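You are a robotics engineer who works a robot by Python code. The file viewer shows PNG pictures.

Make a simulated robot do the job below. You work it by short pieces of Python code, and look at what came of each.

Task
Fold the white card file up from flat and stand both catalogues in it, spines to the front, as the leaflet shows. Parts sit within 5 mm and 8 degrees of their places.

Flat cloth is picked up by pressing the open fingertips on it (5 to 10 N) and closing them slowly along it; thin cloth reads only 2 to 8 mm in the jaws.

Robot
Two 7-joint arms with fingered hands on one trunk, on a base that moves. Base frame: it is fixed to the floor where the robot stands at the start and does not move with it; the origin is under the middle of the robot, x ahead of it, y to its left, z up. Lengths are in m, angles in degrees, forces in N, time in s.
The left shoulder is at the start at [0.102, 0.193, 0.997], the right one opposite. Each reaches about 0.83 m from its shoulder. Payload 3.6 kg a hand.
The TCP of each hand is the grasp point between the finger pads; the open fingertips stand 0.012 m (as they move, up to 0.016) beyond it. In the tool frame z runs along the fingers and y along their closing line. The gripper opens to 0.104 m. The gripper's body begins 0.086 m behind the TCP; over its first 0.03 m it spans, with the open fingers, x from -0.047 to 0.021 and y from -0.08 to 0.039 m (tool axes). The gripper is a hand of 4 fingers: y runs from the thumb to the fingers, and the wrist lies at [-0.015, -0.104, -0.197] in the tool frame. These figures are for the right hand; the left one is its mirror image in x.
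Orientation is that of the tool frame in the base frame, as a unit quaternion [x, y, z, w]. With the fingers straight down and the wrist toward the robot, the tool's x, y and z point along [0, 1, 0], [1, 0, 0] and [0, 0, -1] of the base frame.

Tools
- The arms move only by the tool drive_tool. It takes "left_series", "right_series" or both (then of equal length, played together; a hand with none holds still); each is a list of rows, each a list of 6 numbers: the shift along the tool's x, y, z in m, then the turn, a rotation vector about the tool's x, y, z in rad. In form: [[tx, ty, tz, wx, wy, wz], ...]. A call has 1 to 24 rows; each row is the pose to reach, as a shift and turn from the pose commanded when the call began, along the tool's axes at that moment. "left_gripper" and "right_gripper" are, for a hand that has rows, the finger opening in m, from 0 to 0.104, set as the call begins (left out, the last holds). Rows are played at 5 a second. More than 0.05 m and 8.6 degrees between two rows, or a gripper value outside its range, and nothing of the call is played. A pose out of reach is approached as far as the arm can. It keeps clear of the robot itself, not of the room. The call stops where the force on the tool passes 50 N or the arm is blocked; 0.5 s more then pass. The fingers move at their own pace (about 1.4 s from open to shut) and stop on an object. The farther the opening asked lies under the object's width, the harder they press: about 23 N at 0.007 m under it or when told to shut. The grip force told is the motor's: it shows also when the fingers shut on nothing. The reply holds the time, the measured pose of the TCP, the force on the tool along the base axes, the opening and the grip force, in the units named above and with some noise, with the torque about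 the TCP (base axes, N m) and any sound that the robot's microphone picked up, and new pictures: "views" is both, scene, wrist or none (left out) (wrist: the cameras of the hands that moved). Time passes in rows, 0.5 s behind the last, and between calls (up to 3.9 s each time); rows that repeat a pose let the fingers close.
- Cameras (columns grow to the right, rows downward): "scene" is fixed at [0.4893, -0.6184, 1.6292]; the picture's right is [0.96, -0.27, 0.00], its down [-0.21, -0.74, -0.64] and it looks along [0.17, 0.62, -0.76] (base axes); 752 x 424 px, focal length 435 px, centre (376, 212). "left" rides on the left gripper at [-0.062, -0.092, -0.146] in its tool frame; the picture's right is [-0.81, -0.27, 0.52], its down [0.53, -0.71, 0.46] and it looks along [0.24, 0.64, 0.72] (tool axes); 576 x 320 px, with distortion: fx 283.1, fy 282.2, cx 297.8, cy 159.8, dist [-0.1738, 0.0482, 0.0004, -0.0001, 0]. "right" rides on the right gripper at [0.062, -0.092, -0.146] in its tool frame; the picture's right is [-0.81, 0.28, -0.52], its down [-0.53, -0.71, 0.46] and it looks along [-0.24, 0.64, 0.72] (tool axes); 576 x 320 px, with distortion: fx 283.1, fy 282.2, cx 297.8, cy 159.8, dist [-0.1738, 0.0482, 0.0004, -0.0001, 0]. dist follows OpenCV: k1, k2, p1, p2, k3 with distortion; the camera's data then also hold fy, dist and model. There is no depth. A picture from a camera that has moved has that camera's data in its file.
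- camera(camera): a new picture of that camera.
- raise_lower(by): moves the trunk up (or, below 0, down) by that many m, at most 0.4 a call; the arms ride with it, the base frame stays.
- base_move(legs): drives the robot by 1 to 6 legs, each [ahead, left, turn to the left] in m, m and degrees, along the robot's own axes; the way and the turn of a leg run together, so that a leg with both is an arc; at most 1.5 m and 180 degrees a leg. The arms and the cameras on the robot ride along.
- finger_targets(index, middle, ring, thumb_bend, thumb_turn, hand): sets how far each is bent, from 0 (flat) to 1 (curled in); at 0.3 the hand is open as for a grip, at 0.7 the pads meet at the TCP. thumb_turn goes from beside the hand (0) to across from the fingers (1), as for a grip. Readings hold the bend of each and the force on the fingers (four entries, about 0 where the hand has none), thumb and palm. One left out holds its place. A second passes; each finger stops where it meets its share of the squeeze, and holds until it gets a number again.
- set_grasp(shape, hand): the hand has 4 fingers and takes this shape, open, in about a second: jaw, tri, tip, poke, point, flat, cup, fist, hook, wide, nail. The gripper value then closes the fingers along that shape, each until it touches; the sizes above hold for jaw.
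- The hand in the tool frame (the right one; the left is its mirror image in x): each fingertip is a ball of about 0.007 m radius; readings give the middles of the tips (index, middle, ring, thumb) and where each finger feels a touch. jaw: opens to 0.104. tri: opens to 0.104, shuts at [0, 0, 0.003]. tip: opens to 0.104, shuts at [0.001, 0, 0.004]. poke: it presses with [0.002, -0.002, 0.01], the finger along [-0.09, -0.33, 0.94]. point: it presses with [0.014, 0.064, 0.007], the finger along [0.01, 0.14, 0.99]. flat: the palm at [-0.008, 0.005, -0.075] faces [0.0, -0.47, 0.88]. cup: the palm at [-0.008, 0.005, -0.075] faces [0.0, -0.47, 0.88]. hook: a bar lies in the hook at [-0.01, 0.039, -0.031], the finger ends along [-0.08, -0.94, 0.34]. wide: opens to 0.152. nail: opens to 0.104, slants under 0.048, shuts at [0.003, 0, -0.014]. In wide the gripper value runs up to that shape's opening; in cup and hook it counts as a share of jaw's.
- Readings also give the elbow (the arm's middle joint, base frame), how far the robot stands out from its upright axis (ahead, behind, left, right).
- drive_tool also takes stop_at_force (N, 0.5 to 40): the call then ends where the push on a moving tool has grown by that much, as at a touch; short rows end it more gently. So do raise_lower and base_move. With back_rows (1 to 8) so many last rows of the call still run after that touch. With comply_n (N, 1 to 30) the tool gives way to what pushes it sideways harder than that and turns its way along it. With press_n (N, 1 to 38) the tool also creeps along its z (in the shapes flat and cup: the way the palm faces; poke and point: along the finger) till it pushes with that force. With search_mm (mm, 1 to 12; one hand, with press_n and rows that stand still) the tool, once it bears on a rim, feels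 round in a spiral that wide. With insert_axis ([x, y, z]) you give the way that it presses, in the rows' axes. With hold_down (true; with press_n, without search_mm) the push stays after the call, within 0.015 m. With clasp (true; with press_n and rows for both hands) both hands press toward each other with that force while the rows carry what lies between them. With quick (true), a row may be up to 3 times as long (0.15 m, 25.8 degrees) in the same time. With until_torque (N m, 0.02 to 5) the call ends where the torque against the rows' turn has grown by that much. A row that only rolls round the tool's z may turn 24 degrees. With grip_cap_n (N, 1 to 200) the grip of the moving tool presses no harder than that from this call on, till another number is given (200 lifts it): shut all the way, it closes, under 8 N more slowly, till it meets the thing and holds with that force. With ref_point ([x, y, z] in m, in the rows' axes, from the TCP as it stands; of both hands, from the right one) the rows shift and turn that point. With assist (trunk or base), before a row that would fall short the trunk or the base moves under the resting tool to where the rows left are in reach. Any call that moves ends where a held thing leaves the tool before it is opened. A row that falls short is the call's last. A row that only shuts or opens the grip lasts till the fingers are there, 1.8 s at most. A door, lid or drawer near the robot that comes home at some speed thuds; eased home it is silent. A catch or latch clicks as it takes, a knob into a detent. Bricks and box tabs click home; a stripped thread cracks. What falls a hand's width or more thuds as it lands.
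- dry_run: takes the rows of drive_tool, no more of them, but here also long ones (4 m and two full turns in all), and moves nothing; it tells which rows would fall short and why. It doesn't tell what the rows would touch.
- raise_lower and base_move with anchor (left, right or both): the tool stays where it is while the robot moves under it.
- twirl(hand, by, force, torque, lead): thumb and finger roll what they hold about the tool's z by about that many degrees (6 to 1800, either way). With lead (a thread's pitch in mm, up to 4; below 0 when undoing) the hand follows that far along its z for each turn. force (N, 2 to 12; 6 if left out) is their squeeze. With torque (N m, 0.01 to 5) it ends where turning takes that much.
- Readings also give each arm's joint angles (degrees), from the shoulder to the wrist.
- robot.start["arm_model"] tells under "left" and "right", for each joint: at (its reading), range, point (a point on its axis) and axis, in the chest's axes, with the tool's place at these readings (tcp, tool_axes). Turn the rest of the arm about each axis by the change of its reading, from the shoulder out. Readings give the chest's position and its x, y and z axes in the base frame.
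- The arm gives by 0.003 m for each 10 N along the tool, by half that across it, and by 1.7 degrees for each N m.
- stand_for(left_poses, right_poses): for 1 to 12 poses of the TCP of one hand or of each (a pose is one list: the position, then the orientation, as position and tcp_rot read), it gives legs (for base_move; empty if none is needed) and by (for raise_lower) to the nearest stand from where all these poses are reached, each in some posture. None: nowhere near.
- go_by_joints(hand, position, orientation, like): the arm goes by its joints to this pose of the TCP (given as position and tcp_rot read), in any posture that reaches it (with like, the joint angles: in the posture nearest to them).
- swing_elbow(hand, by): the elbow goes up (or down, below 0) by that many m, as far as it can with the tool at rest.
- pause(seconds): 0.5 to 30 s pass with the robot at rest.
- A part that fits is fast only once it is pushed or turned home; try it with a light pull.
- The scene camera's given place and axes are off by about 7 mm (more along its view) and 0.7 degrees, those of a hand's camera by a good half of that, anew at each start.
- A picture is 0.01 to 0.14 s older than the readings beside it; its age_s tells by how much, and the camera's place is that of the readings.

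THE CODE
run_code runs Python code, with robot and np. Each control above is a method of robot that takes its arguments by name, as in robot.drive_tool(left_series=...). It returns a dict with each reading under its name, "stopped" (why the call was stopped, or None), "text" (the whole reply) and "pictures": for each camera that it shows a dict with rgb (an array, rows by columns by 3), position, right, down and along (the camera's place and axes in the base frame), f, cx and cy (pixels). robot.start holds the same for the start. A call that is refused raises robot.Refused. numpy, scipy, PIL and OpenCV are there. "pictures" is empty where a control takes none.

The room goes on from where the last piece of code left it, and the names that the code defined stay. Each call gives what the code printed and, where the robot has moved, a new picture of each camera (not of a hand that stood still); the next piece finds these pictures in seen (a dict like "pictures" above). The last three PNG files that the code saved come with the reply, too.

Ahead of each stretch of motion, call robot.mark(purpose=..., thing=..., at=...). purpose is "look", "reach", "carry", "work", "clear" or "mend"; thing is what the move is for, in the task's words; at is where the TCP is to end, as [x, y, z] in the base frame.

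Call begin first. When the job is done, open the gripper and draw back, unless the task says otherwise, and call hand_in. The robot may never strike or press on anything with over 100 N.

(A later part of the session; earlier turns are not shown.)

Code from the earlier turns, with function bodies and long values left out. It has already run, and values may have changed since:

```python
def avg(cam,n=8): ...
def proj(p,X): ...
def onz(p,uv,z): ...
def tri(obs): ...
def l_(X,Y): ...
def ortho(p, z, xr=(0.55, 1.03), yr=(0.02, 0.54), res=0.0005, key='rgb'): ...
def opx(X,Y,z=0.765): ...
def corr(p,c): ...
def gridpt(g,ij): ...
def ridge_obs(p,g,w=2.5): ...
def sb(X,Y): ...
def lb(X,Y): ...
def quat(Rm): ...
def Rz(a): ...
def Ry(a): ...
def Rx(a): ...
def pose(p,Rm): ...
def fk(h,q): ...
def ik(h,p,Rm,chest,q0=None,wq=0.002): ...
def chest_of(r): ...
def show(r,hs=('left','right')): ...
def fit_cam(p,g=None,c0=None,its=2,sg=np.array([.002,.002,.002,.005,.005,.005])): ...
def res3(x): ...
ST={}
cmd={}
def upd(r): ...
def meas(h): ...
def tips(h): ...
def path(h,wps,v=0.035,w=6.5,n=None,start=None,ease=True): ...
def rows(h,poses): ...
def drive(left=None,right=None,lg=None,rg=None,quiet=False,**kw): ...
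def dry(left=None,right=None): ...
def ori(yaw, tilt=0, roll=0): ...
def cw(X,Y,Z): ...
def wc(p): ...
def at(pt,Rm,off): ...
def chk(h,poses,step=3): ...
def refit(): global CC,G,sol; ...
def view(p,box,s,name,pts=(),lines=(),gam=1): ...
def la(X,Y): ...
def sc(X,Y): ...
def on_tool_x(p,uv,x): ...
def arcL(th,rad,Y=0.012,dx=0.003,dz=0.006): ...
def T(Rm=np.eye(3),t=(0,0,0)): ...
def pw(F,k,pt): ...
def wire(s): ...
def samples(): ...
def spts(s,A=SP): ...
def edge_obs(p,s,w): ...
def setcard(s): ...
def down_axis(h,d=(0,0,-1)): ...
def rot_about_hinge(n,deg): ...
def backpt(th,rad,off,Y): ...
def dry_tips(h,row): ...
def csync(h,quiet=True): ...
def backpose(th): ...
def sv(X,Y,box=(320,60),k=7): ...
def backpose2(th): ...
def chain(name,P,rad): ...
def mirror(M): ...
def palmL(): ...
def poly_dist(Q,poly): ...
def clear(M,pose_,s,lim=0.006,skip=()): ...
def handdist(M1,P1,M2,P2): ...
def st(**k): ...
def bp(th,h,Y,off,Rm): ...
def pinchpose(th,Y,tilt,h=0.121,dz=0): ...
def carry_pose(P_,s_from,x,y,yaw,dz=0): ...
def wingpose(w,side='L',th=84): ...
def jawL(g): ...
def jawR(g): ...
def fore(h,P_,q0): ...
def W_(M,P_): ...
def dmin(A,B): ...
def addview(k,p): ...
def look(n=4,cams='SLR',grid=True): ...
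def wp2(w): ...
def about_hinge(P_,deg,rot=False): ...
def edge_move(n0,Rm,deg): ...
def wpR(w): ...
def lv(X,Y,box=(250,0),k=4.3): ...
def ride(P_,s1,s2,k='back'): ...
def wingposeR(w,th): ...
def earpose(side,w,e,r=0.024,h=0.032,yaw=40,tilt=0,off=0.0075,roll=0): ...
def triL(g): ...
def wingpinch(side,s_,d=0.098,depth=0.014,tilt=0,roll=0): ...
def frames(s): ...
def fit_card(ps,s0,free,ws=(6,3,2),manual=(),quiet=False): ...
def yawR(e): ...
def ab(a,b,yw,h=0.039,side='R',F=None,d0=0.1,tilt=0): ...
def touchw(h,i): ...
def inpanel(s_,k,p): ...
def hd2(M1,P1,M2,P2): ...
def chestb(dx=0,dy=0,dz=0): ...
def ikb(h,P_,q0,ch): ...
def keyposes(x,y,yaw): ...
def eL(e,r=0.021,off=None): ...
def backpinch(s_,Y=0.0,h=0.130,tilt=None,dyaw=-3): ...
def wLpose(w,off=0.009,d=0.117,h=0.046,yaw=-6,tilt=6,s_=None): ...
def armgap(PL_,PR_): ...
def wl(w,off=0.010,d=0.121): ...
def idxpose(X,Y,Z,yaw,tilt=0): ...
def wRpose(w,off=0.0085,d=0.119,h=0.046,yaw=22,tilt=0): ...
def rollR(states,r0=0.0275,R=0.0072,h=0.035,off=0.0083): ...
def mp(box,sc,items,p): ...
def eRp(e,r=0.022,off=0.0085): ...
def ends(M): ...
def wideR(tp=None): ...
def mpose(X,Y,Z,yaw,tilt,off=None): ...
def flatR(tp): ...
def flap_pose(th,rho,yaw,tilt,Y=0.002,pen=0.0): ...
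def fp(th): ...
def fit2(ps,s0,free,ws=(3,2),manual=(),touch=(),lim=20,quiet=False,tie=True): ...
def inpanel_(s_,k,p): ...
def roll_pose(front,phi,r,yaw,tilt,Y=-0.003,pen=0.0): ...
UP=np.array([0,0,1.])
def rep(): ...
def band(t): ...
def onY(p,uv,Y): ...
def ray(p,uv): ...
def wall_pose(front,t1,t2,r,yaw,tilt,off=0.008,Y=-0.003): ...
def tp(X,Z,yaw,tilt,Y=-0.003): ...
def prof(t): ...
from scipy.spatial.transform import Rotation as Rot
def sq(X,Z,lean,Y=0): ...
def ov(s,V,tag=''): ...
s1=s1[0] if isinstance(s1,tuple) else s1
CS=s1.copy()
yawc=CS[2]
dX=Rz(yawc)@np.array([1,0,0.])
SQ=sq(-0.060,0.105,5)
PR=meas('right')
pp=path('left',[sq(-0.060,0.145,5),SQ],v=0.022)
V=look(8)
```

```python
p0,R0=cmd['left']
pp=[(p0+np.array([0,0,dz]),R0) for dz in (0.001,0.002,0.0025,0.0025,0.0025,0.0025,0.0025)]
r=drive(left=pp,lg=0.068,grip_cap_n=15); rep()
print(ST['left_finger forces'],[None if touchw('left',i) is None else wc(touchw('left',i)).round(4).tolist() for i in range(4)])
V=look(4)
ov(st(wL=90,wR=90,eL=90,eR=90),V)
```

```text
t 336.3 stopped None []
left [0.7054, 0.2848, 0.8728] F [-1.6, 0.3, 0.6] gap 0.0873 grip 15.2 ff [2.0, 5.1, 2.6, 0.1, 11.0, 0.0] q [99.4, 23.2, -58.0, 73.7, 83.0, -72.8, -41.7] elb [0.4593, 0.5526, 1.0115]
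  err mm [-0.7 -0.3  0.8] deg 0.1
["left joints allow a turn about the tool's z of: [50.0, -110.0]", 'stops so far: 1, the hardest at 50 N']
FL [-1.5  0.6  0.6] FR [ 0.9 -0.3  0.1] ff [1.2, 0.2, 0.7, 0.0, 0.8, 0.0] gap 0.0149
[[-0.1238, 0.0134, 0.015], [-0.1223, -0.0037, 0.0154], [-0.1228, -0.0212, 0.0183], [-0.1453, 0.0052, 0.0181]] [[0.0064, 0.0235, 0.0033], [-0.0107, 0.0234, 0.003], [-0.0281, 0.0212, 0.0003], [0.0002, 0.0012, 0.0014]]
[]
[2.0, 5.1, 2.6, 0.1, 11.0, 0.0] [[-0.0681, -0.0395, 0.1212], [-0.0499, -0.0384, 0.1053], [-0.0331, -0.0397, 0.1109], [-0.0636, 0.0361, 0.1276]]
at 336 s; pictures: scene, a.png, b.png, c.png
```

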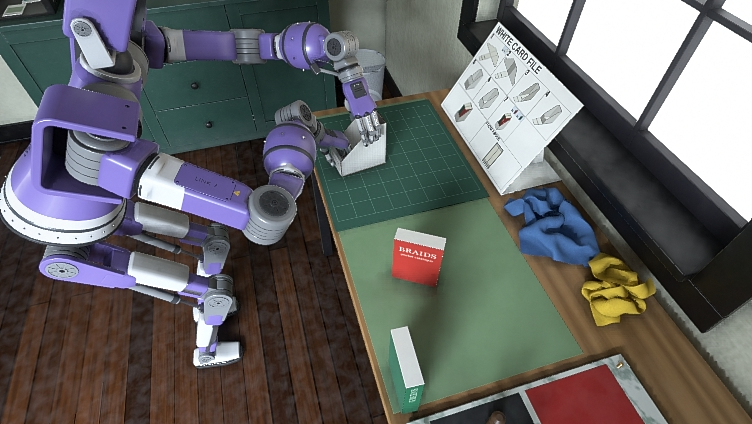

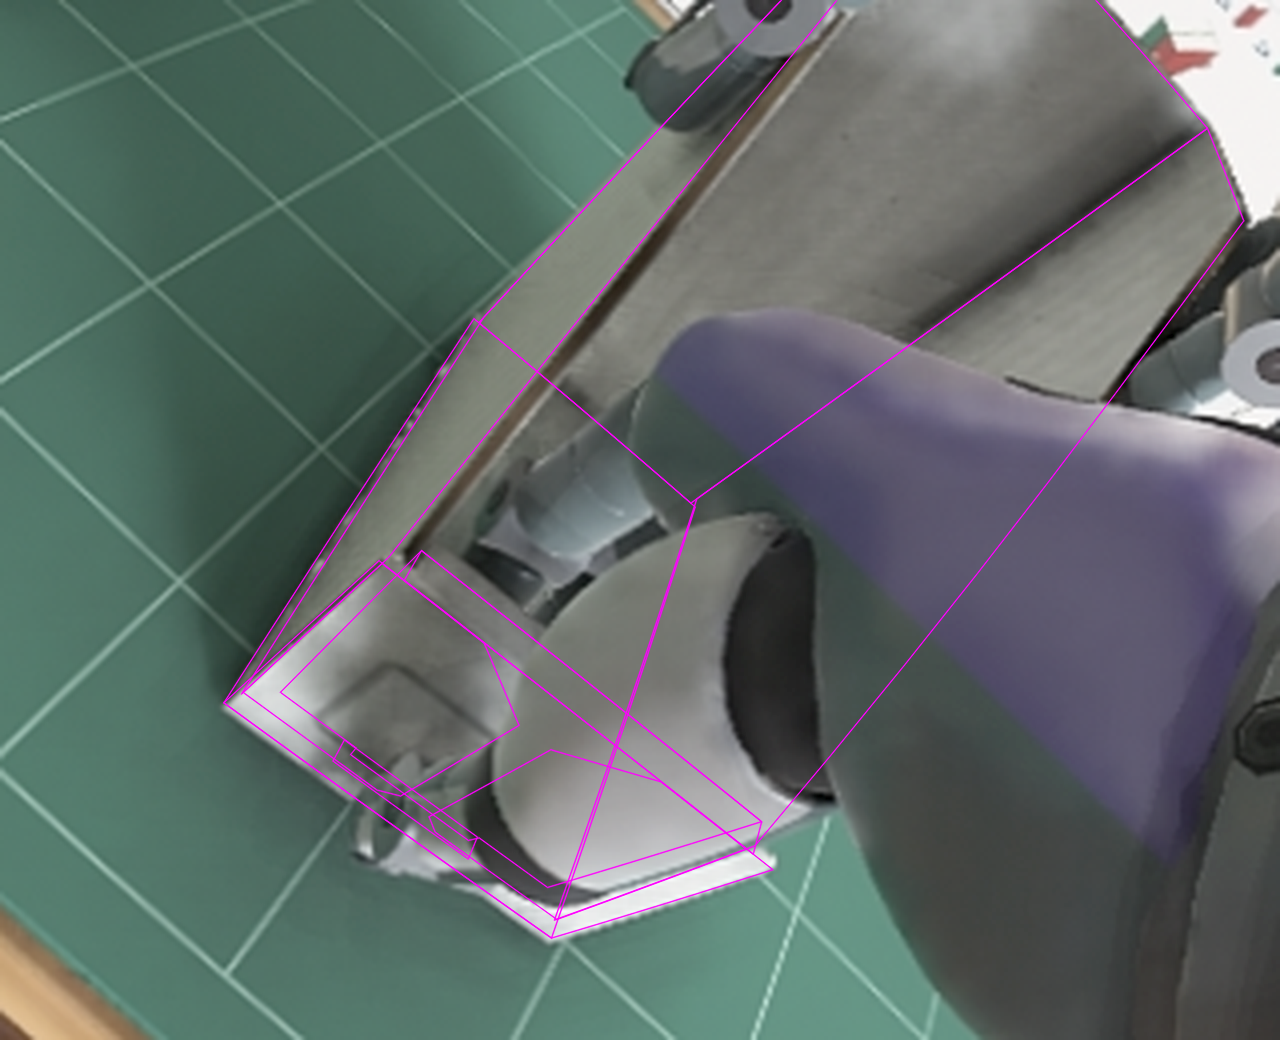

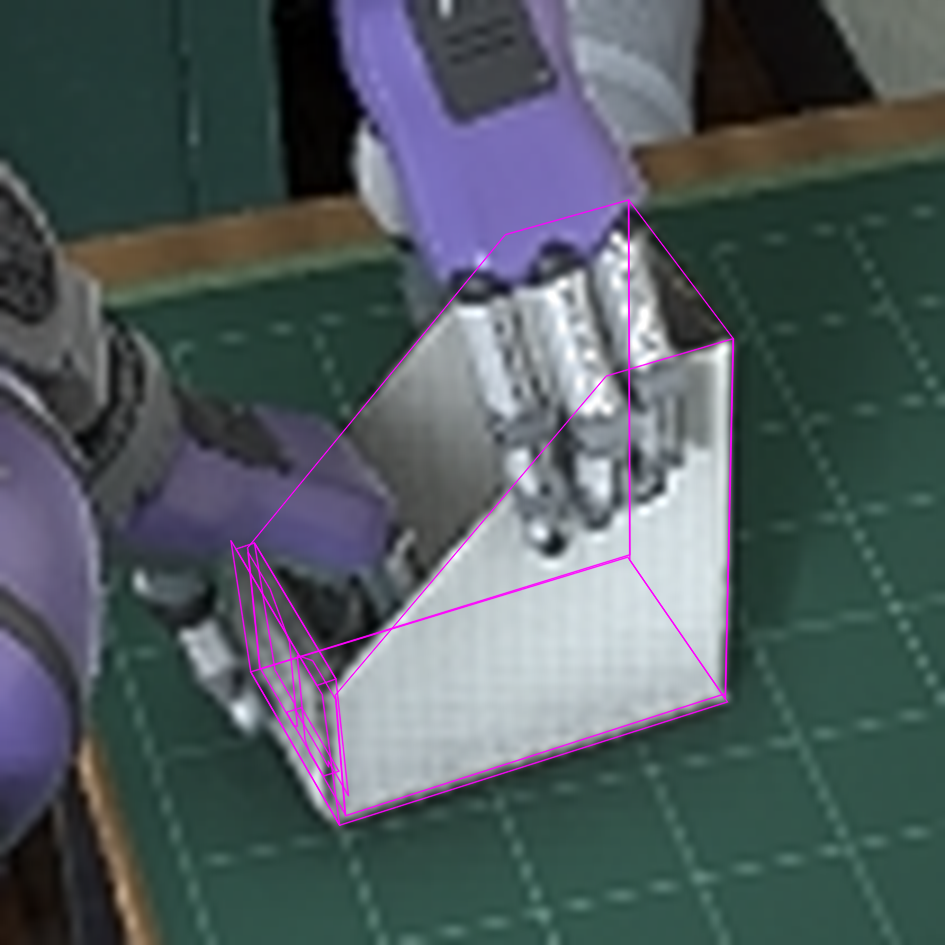

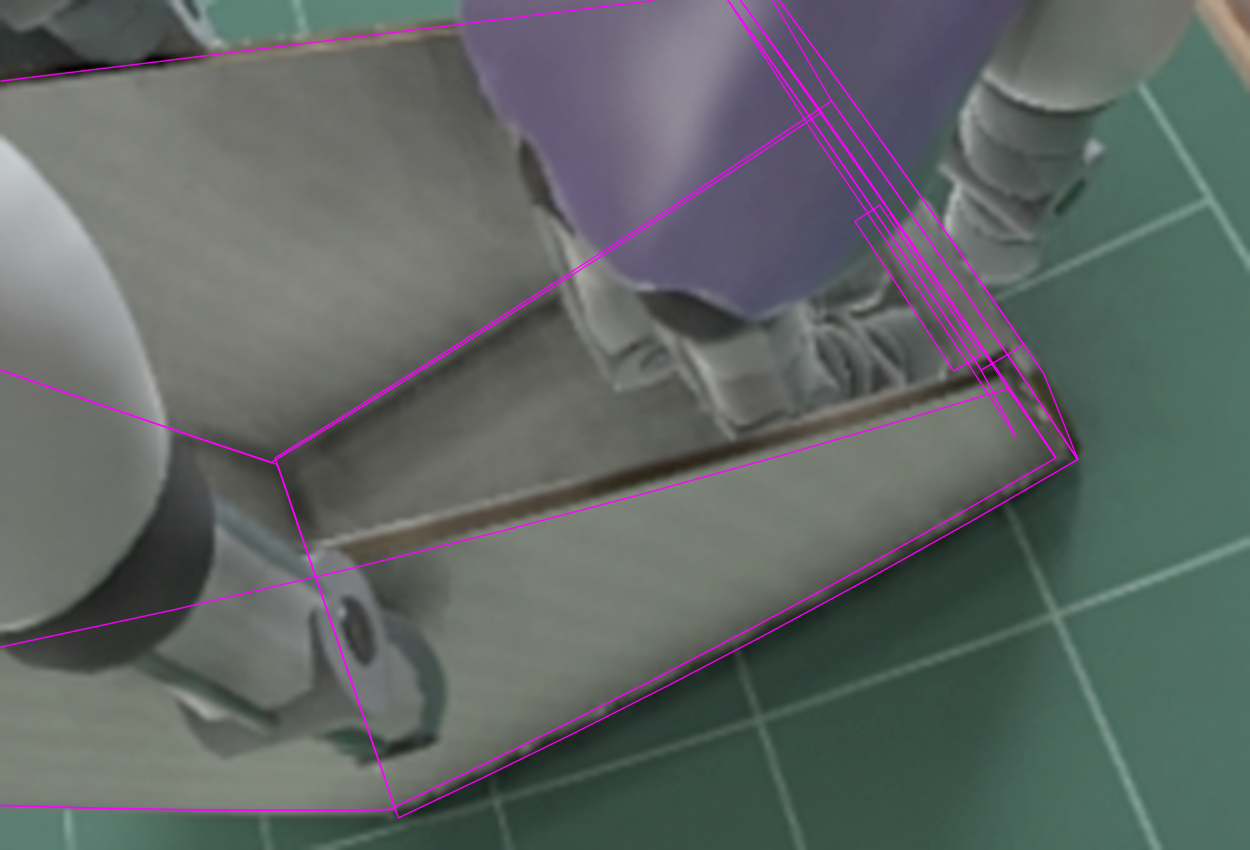

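```python
robot.mark(purpose='clear',thing='front wall of the card file',at=cmd['right'][0].round(4).tolist())
p0,R0=cmd['right']
pp=[(p0+dX*a+UP*b,R0) for a,b in ((0.002,0.0005),(0.004,0.001),(0.005,0.001))]
r=drive(right=pp,rg=0.036,grip_cap_n=200); rep()
V=look(6)
ov(st(wL=90,wR=90,eL=90,eR=90,front=90),V)
view(V['R'],(240,120,400,250),8,'/tmp/a.png',gam=0.9)
```

```text
t 337.5 stopped None []
right [0.6245, 0.2774, 0.784] F [0.2, -0.4, -0.1] gap 0.0439 grip 0.1 ff [0.0, 0.1, 0.0, 0.1, 0.0, 0.0] q [92.8, 24.0, -77.7, 103.5, -145.7, 79.0, -117.7] elb [0.4385, -0.0329, 0.9682]
  err mm [ 0.4  1.6 -1.1] deg 0.3
["right joints allow a turn about the tool's z of: [80.0, -40.0]", 'stops so far: 1, the hardest at 50 N']
FL [ 0.4 -0.2 -0.5] FR [ 0.1 -0.4 -0.1] ff [0.0, 0.1, 0.0, 0.1, 0.0, 0.0] gap 0.0439
[[-0.1103, 0.0148, 0.0143], [-0.1095, -0.0025, 0.015], [-0.1111, -0.0195, 0.0182], [-0.1683, 0.0029, 0.0181]] [[0.0063, 0.0324, 0.0035], [-0.011, 0.0316, 0.0029], [-0.0278, 0.0284, -0.0001], [-0.0004, -0.0265, 0.0028]]
[]
at 338 s; pictures: scene, right, left, b.png, c.png, a.png
```

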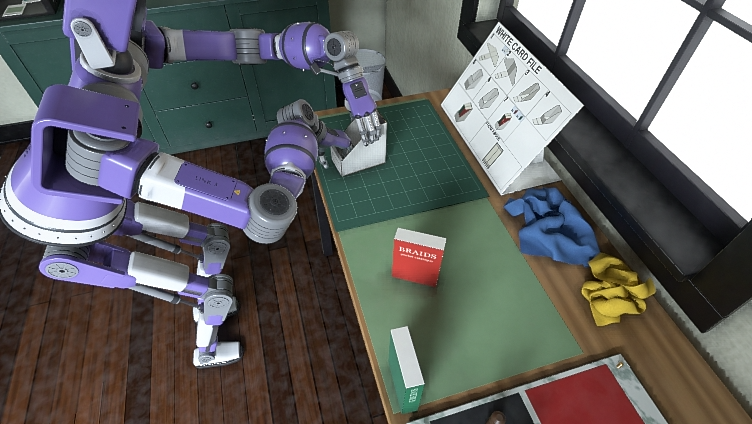

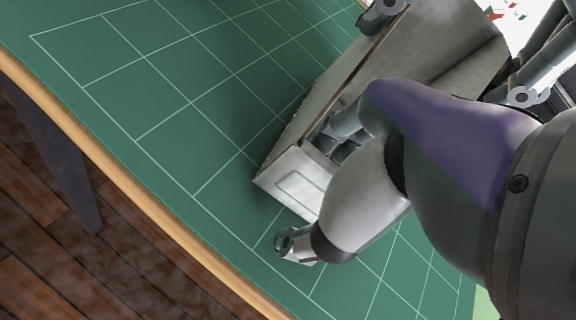

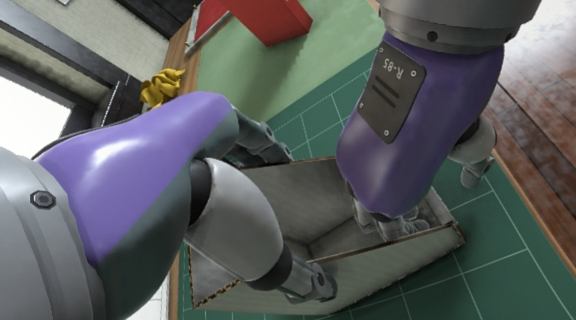

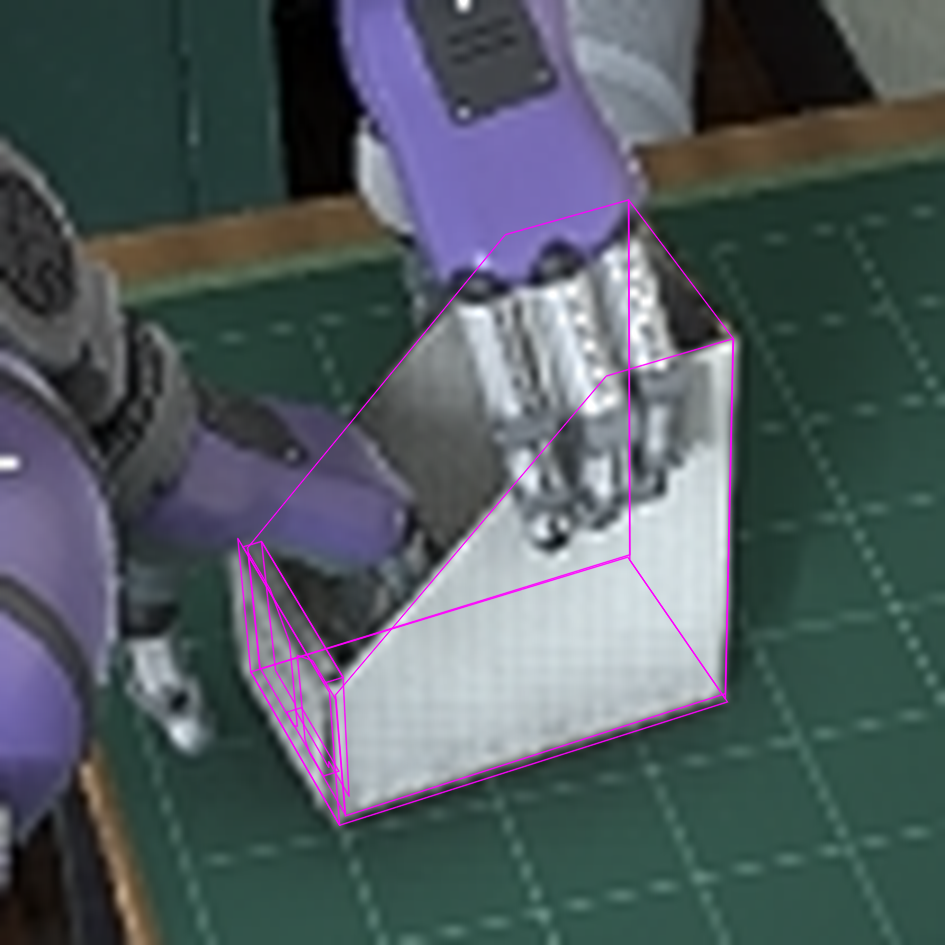

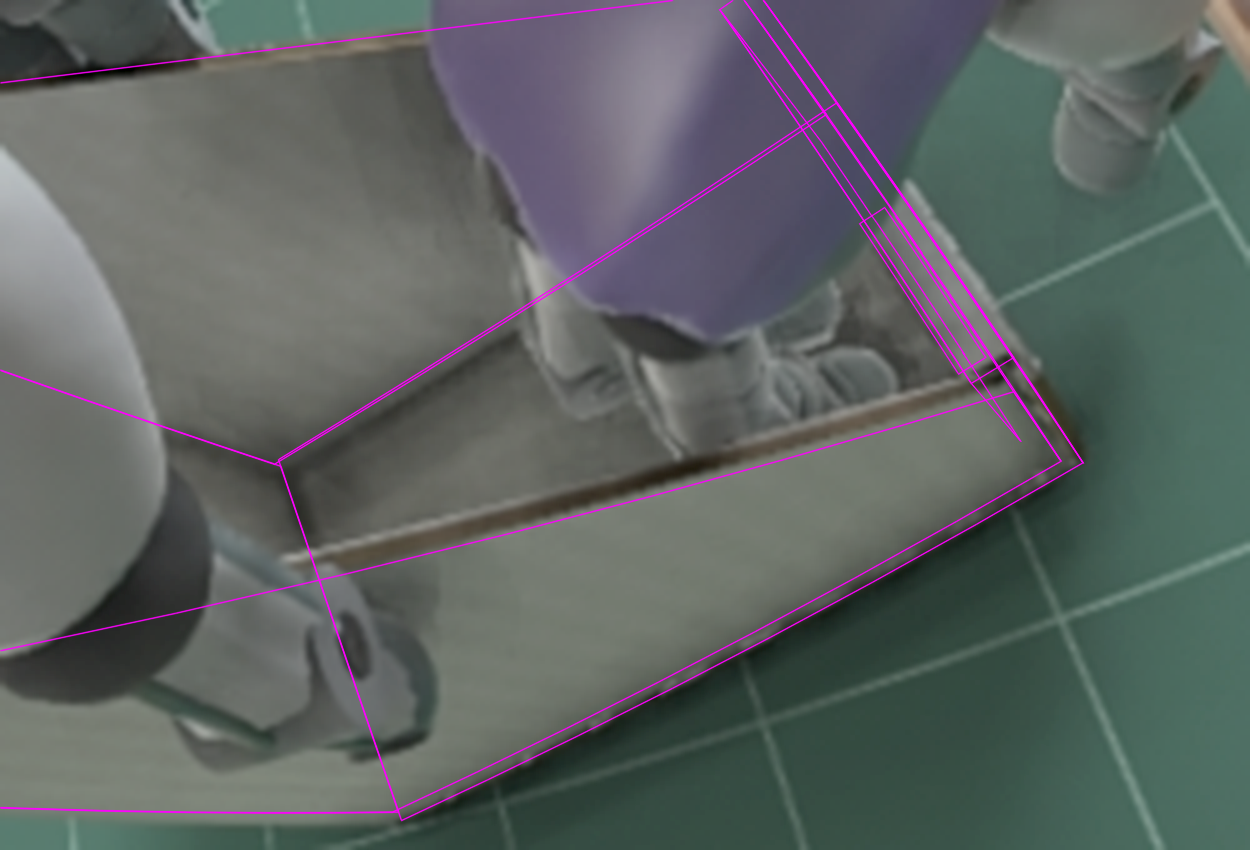

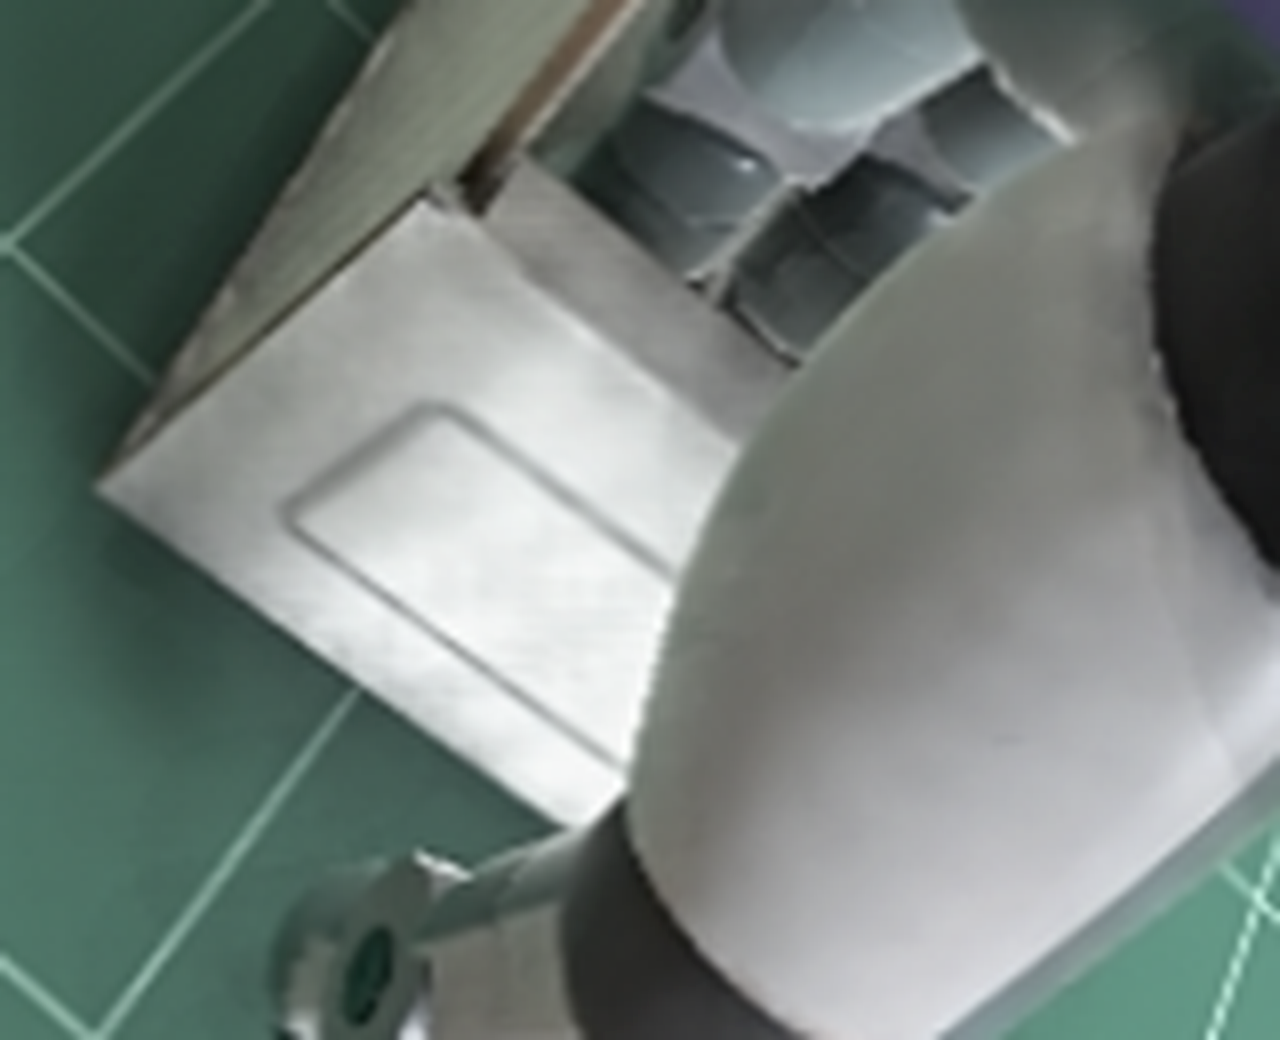

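```python
ch=chest_of(ST); print(type(ch),[np.shape(c) for c in ch])
o=ik('right',*cmd['right'],ch,ST['right_joint angles']); print([np.round(x,3) if np.ndim(x)<2 else np.shape(x) for x in o])
print([ (j['range']) for j in robot.start['arm_model']['right']['joints']] if 'joints' in robot.start['arm_model']['right'] else robot.start['arm_model']['right'].keys())
print([ (j['range']) for j in robot.start['arm_model']['left']['joints']] if 'joints' in robot.start['arm_model']['left'] else '')
def q7(P): return list(np.round(P[0],4))+list(np.round(Rot.from_matrix(P[1]).as_quat(),4))
RP=(np.array([0.7297,-0.1246,0.897]),ori(59)); RPh=(RP[0]+[0,0,0.06],RP[1])
RL_=(cw(-0.064,-0.0165,0.14),ori(yawc+90)); RLh=(cw(-0.064,-0.0165,0.30),ori(yawc+90))
GP=(np.array([0.627,-0.3555,0.897]),ori(-2)); GPh=(GP[0]+[0,0,0.06],GP[1])
GL_=(cw(-0.064,0.0165,0.14),ori(yawc-90)); GLh=(cw(-0.064,0.0165,0.30),ori(yawc-90))
def sf(l=None,r_=None):
    kw={}
    if l: kw['left_poses']=[[float(v) for v in q7(p)] for p in l]
    if r_: kw['right_poses']=[[float(v) for v in q7(p)] for p in r_]
    o=robot.stand_for(**kw); return o['text'][:300]
print('red',sf(r_=[RP,RPh,RL_,RLh]))
print('green',sf(l=[GP,GPh,GL_,GLh]))
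print('all',sf(l=[GP,GPh,GL_,GLh],r_=[RP,RPh,RL_,RLh]))
```

```text
<class 'tuple'> [(3,), (3, 3)]
[array([  92.671,   24.278,  -77.7  ,  103.864, -145.896,   79.127,
       -117.401]), np.float64(0.0), (7, 3)]
dict_keys(['at', 'range', 'point', 'axis', 'slides', 'tcp', 'tool_axes'])

red legs: [[0.15, 0.0, 0.0]]
by: 0.0
green legs: [[0.15, -0.15, 0.0], [0.0, 0.0, -60.0]]
by: 0.0
all legs: None
by: None
at 338 s; pictures: scene
```

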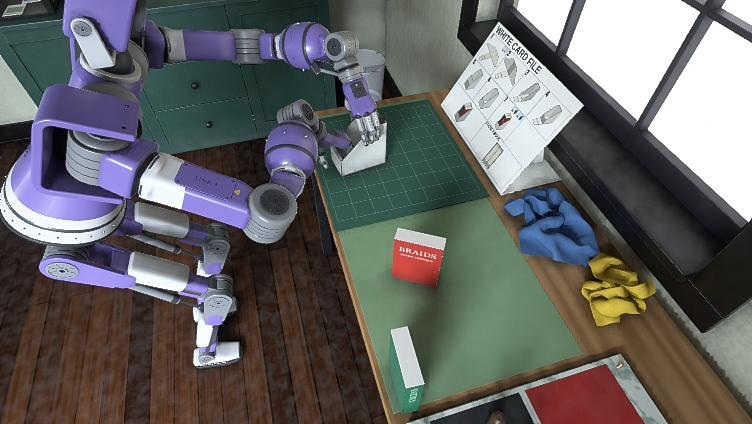

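```python
print(robot.start['arm_model']['right']['range']); print(robot.start['arm_model']['left']['range'])
print(robot.start['stands out'], robot.start['chest position'], robot.start['chest axes'], robot.start['robot x, y, heading'], robot.start['left_position'], robot.start['left_joint angles'], robot.start['right_joint angles'])
def chest_at(x,y,hd=0,dz=0):
    b=ST['robot x, y, heading']; c0,A0=chest_of(ST)
    Rr=Rz(hd-b[2]); c=np.array([x,y,0])+Rr@(np.array(c0)-np.array([b[0],b[1],0]))+[0,0,dz]
    return c,Rr@A0
print(chest_of(ST)[1].round(2))
def seq(h,poses,ch,q0,tag=''):
    q=np.array(q0,float)
    for i,P in enumerate(poses):
        q,e,J=ik(h,P[0],P[1],ch,q)
        print(tag,h,i,np.round(P[0],3),np.round(q),round(float(e),4),'elb',J[3].round(2),'wr',J[5].round(2),'reach',round(float(np.linalg.norm(J[5]-J[1])),3))
    return q
for xb,yb in ((0.19,0.20),(0.22,0.20)):
    print('stand',xb,yb)
    seq('right',[RPh,RP,RLh,RL_],chest_at(xb,yb),[100,20,60,70,-40,-80,-20])
for xb,yb,hd in ((0.20,-0.10,0),(0.22,-0.02,-20)):
    print('stand',xb,yb,hd)
    seq('left',[GPh,GP,GLh,GL_],chest_at(xb,yb,hd),ST['left_joint angles'])
```

```text
[[-66.0, 170.0], [-23.0, 147.0], [-147.0, 147.0], [2.0, 144.0], [-164.0, 164.0], [-115.0, 115.0], [-172.0, 172.0]]
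[[-66.0, 170.0], [-23.0, 147.0], [-147.0, 147.0], [2.0, 144.0], [-164.0, 164.0], [-115.0, 115.0], [-172.0, 172.0]]
[0.615, 0.294, 0.475, 0.485] [0.0868, 0.0, 1.0093] [[0.7872, 0.0, -0.6166], [0.0, 1.0, 0.0], [0.6166, 0.0, 0.7872]] [0.0015, -0.0009, 0.2] [0.5396, 0.2181, 1.0648] [134.3, 44.3, -44.5, 101.0, 71.3, -115.2, 43.8] [136.7, 48.2, -50.3, 129.3, -93.9, 115.2, -106.2]
[[ 0.85  0.    0.53]
 [-0.    1.   -0.  ]
 [-0.53  0.    0.85]]
stand 0.19 0.2
 right 0 [ 0.73  -0.125  0.957] [ 129.  -12.   91.   87.  -68. -115. -127.] 0.0003 elb [0.58 0.05 1.15] wr [ 0.69 -0.22  1.15] reach 0.475
 right 1 [ 0.73  -0.125  0.897] [ 123.  -12.   95.   88.  -64. -111. -130.] 0.0 elb [0.59 0.05 1.12] wr [ 0.69 -0.22  1.09] reach 0.474
 right 2 [0.705 0.268 1.064] [ 146.  -23.  147.   18. -104. -107.  -81.] 63.7831 elb [0.55 0.12 1.21] wr [0.83 0.2  1.27] reach 0.602
 right 3 [0.705 0.268 0.904] [ 128.  -23.  147.   20. -107.  -96.  -92.] 76.883 elb [0.57 0.12 1.12] wr [0.85 0.19 1.09] reach 0.601
stand 0.22 0.2
 right 0 [ 0.73  -0.125  0.957] [ 132.  -14.   94.   95.  -73. -115. -134.] 0.0003 elb [0.61 0.06 1.16] wr [ 0.69 -0.22  1.15] reach 0.449
 right 1 [ 0.73  -0.125  0.897] [ 126.  -14.   98.   95.  -69. -111. -137.] 0.0 elb [0.61 0.06 1.13] wr [ 0.69 -0.22  1.09] reach 0.448
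 right 2 [0.705 0.268 1.064] [ 140.  -21.  147.    2. -104. -112.  -70.] 81.9792 elb [0.6  0.11 1.18] wr [0.84 0.22 1.28] reach 0.601
 right 3 [0.705 0.268 0.904] [ 120.  -21.  147.    2. -111. -101.  -80.] 95.1274 elb [0.6  0.11 1.08] wr [0.87 0.22 1.09] reach 0.601
stand 0.2 -0.1 0
 left 0 [ 0.627 -0.356  0.957] [ 125.  -22.  -84.   81.   55. -101.   96.] 0.0088 elb [ 0.56 -0.05  1.13] wr [ 0.52 -0.34  1.15] reach 0.494
 left 1 [ 0.627 -0.356  0.897] [119. -22. -91.  81.  51. -97.  99.] 0.0 elb [ 0.56 -0.05  1.1 ] wr [ 0.52 -0.34  1.09] reach 0.493
 left 2 [0.7   0.301 1.064] [ 127.   65.  -65.   65.  117. -107.  -68.] 0.0026 elb [0.44 0.37 1.14] wr [0.7  0.41 1.26] reach 0.538
 left 3 [0.7   0.301 0.904] [107.  71. -71.  73. 120. -86. -80.] 0.0001 elb [0.41 0.38 1.09] wr [0.7  0.41 1.1 ] reach 0.517
stand 0.22 -0.02 -20
 left 0 [ 0.627 -0.356  0.957] [ 124.  -14.  -84.   80.   55. -107.  104.] 0.0056 elb [ 0.61 -0.06  1.12] wr [ 0.52 -0.34  1.15] reach 0.498
 left 1 [ 0.627 -0.356  0.897] [ 118.  -13.  -89.   80.   51. -103.  107.] 0.0 elb [ 0.61 -0.06  1.09] wr [ 0.52 -0.34  1.09] reach 0.496
 left 2 [0.7   0.301 1.064] [ 147.   99.  -82.   93.  123. -104.  -53.] 0.0004 elb [0.45 0.43 1.11] wr [0.7  0.41 1.26] reach 0.454
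 left 3 [0.7   0.301 0.904] [ 141.  108. -104.  101.  119.  -80.  -69.] 0.0001 elb [0.41 0.44 1.08] wr [0.7  0.41 1.1 ] reach 0.429
at 338 s; pictures: none, as the robot has not moved
```

```python
print([onz(V['S'],uv,0.05).round(2) for uv in ((241,350),(230,262))], onz(V['S'],(228,296),0.45).round(2))
RNG=np.array(robot.start['arm_model']['left']['range'])
def chest_at(x,y,hd=0,dz=0):
    b=ST['robot x, y, heading']; c0,A0=chest_of(ST)
    A0=Rz(-b[2])@A0; c0=Rz(-b[2])@(np.array(c0)-np.array([b[0],b[1],0]))
    c0=c0+np.array([-0.18*dz,0,dz]); A0=Ry(-60*dz)@A0
    return np.array([x,y,0])+Rz(hd)@c0,Rz(hd)@A0
RPl=(np.array([0.7297,-0.1246,0.897]),ori(-121))
key=[(RPl[0]+[0,0,0.05],RPl[1]),RPl,(RPl[0]+[0,0.05,0.12],ori(-116)),(cw(-0.064,-0.0165,0.30),ori(yawc-90)),(cw(-0.064,-0.0165,0.14),ori(yawc-90)),
     (GP[0]+[0,0,0.05],GP[1]),GP,(GP[0]+[0,0.08,0.09],ori(-10)),GLh,GL_]
res=[]
for xb in (0.18,0.22,0.25):
 for yb in (-0.10,-0.05,0.0,0.05):
  for hd in (0,-15,-30,-45):
   for dz in (0,0.08):
    ch=chest_at(xb,yb,hd,dz); q=np.array(ST['left_joint angles'],float); es=[];mg=[];rc=[]
    for P in key:
        q,e,J=ik('left',P[0],P[1],ch,q); es.append(e); mg.append(np.minimum(q-RNG[:,0],RNG[:,1]-q).min()); rc.append(np.linalg.norm(J[5]-J[1]))
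    res.append((round(min(mg),1),round(max(rc),3),round(float(max(es)),3),xb,yb,hd,dz,int(np.argmin(mg))))
res=[x for x in res if x[1]<0.56 and x[2]<0.5]
res.sort(reverse=True)
for x in res[:25]: print([float(v) for v in x])
```

```text
[array([[0.19, 0.15, 0.05]]), array([[0.17, 0.56, 0.05]])] [[0.24 0.14 0.45]]
[10.1, 0.532, 0.004, 0.18, -0.05, -15.0, 0.08, 6.0]
[9.8, 0.51, 0.003, 0.18, -0.05, -15.0, 0.0, 7.0]
[6.8, 0.542, 0.001, 0.18, 0.05, -30.0, 0.0, 8.0]
[6.1, 0.529, 0.006, 0.18, -0.1, -15.0, 0.08, 7.0]
[5.2, 0.499, 0.004, 0.22, -0.1, -30.0, 0.08, 8.0]
[4.4, 0.507, 0.034, 0.22, -0.1, -15.0, 0.0, 7.0]
[4.0, 0.526, 0.024, 0.18, -0.1, -30.0, 0.08, 7.0]
[3.8, 0.535, 0.004, 0.18, -0.1, -15.0, 0.0, 8.0]
[3.8, 0.446, 0.003, 0.25, -0.05, -30.0, 0.08, 7.0]
[2.4, 0.485, 0.022, 0.22, -0.05, -15.0, 0.0, 7.0]
[2.2, 0.541, 0.005, 0.18, -0.1, -45.0, 0.08, 8.0]
[2.2, 0.531, 0.002, 0.22, 0.05, -30.0, 0.0, 8.0]
[1.8, 0.502, 0.017, 0.22, -0.05, -15.0, 0.08, 7.0]
[1.8, 0.463, 0.006, 0.22, -0.05, -30.0, 0.08, 8.0]
[1.5, 0.475, 0.006, 0.25, -0.05, -15.0, 0.0, 7.0]
[0.5, 0.554, 0.01, 0.18, -0.1, 0.0, 0.0, 5.0]
[0.5, 0.533, 0.005, 0.22, -0.1, 0.0, 0.08, 5.0]
[0.1, 0.478, 0.003, 0.22, -0.05, -45.0, 0.08, 8.0]
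[0.0, 0.555, 0.01, 0.18, -0.1, -45.0, 0.0, 8.0]
[0.0, 0.546, 0.009, 0.18, 0.0, -15.0, 0.0, 5.0]
[0.0, 0.536, 0.009, 0.18, -0.1, -30.0, 0.0, 8.0]
[0.0, 0.533, 0.011, 0.22, -0.1, -45.0, 0.0, 8.0]
[0.0, 0.524, 0.003, 0.25, 0.05, -30.0, 0.0, 8.0]
[0.0, 0.523, 0.004, 0.22, -0.1, 0.0, 0.0, 5.0]
[0.0, 0.518, 0.009, 0.22, -0.1, -45.0, 0.08, 8.0]
at 338 s; pictures: none, as the robot has not moved
```

```python
robot.mark(purpose='clear',thing='wings of the card file',at=cmd['left'][0].round(4).tolist())
p0,R0=cmd['left']
r=drive(left=[(p0,R0)]*3,lg=0.104,grip_cap_n=200); rep()
V=look(6)
ov(st(wL=90,wR=90,eL=90,eR=90,front=89),V)
```

```text
t 339.6 stopped None []
left [0.7058, 0.2846, 0.8727] F [-0.2, 0.3, -0.1] gap 0.1014 grip 0.1 ff [0.0, 0.0, 0.0, 0.0, 0.1, 0.0] q [99.4, 23.2, -58.0, 73.6, 83.0, -72.8, -41.6] elb [0.4593, 0.5526, 1.0115]
  err mm [-0.3 -0.5  0.7] deg 0.1
["left joints allow a turn about the tool's z of: [50.0, -100.0]", 'stops so far: 1, the hardest at 50 N']
FL [-0.1  0.3 -0.1] FR [-0.   0.5  0. ] ff [0.0, 0.0, 0.0, 0.1, 0.1, 0.0] gap 0.0376
[[-0.1171, 0.0142, 0.0135], [-0.1164, -0.0032, 0.014], [-0.1145, -0.0201, 0.0179], [-0.1684, 0.0028, 0.018]] [[0.0063, 0.0258, 0.0045], [-0.011, 0.0249, 0.0041], [-0.0281, 0.0251, 0.0003], [-0.0004, -0.0265, 0.0028]]
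[]
at 340 s; pictures: scene, right, left, a.png, b.png, c.png
```

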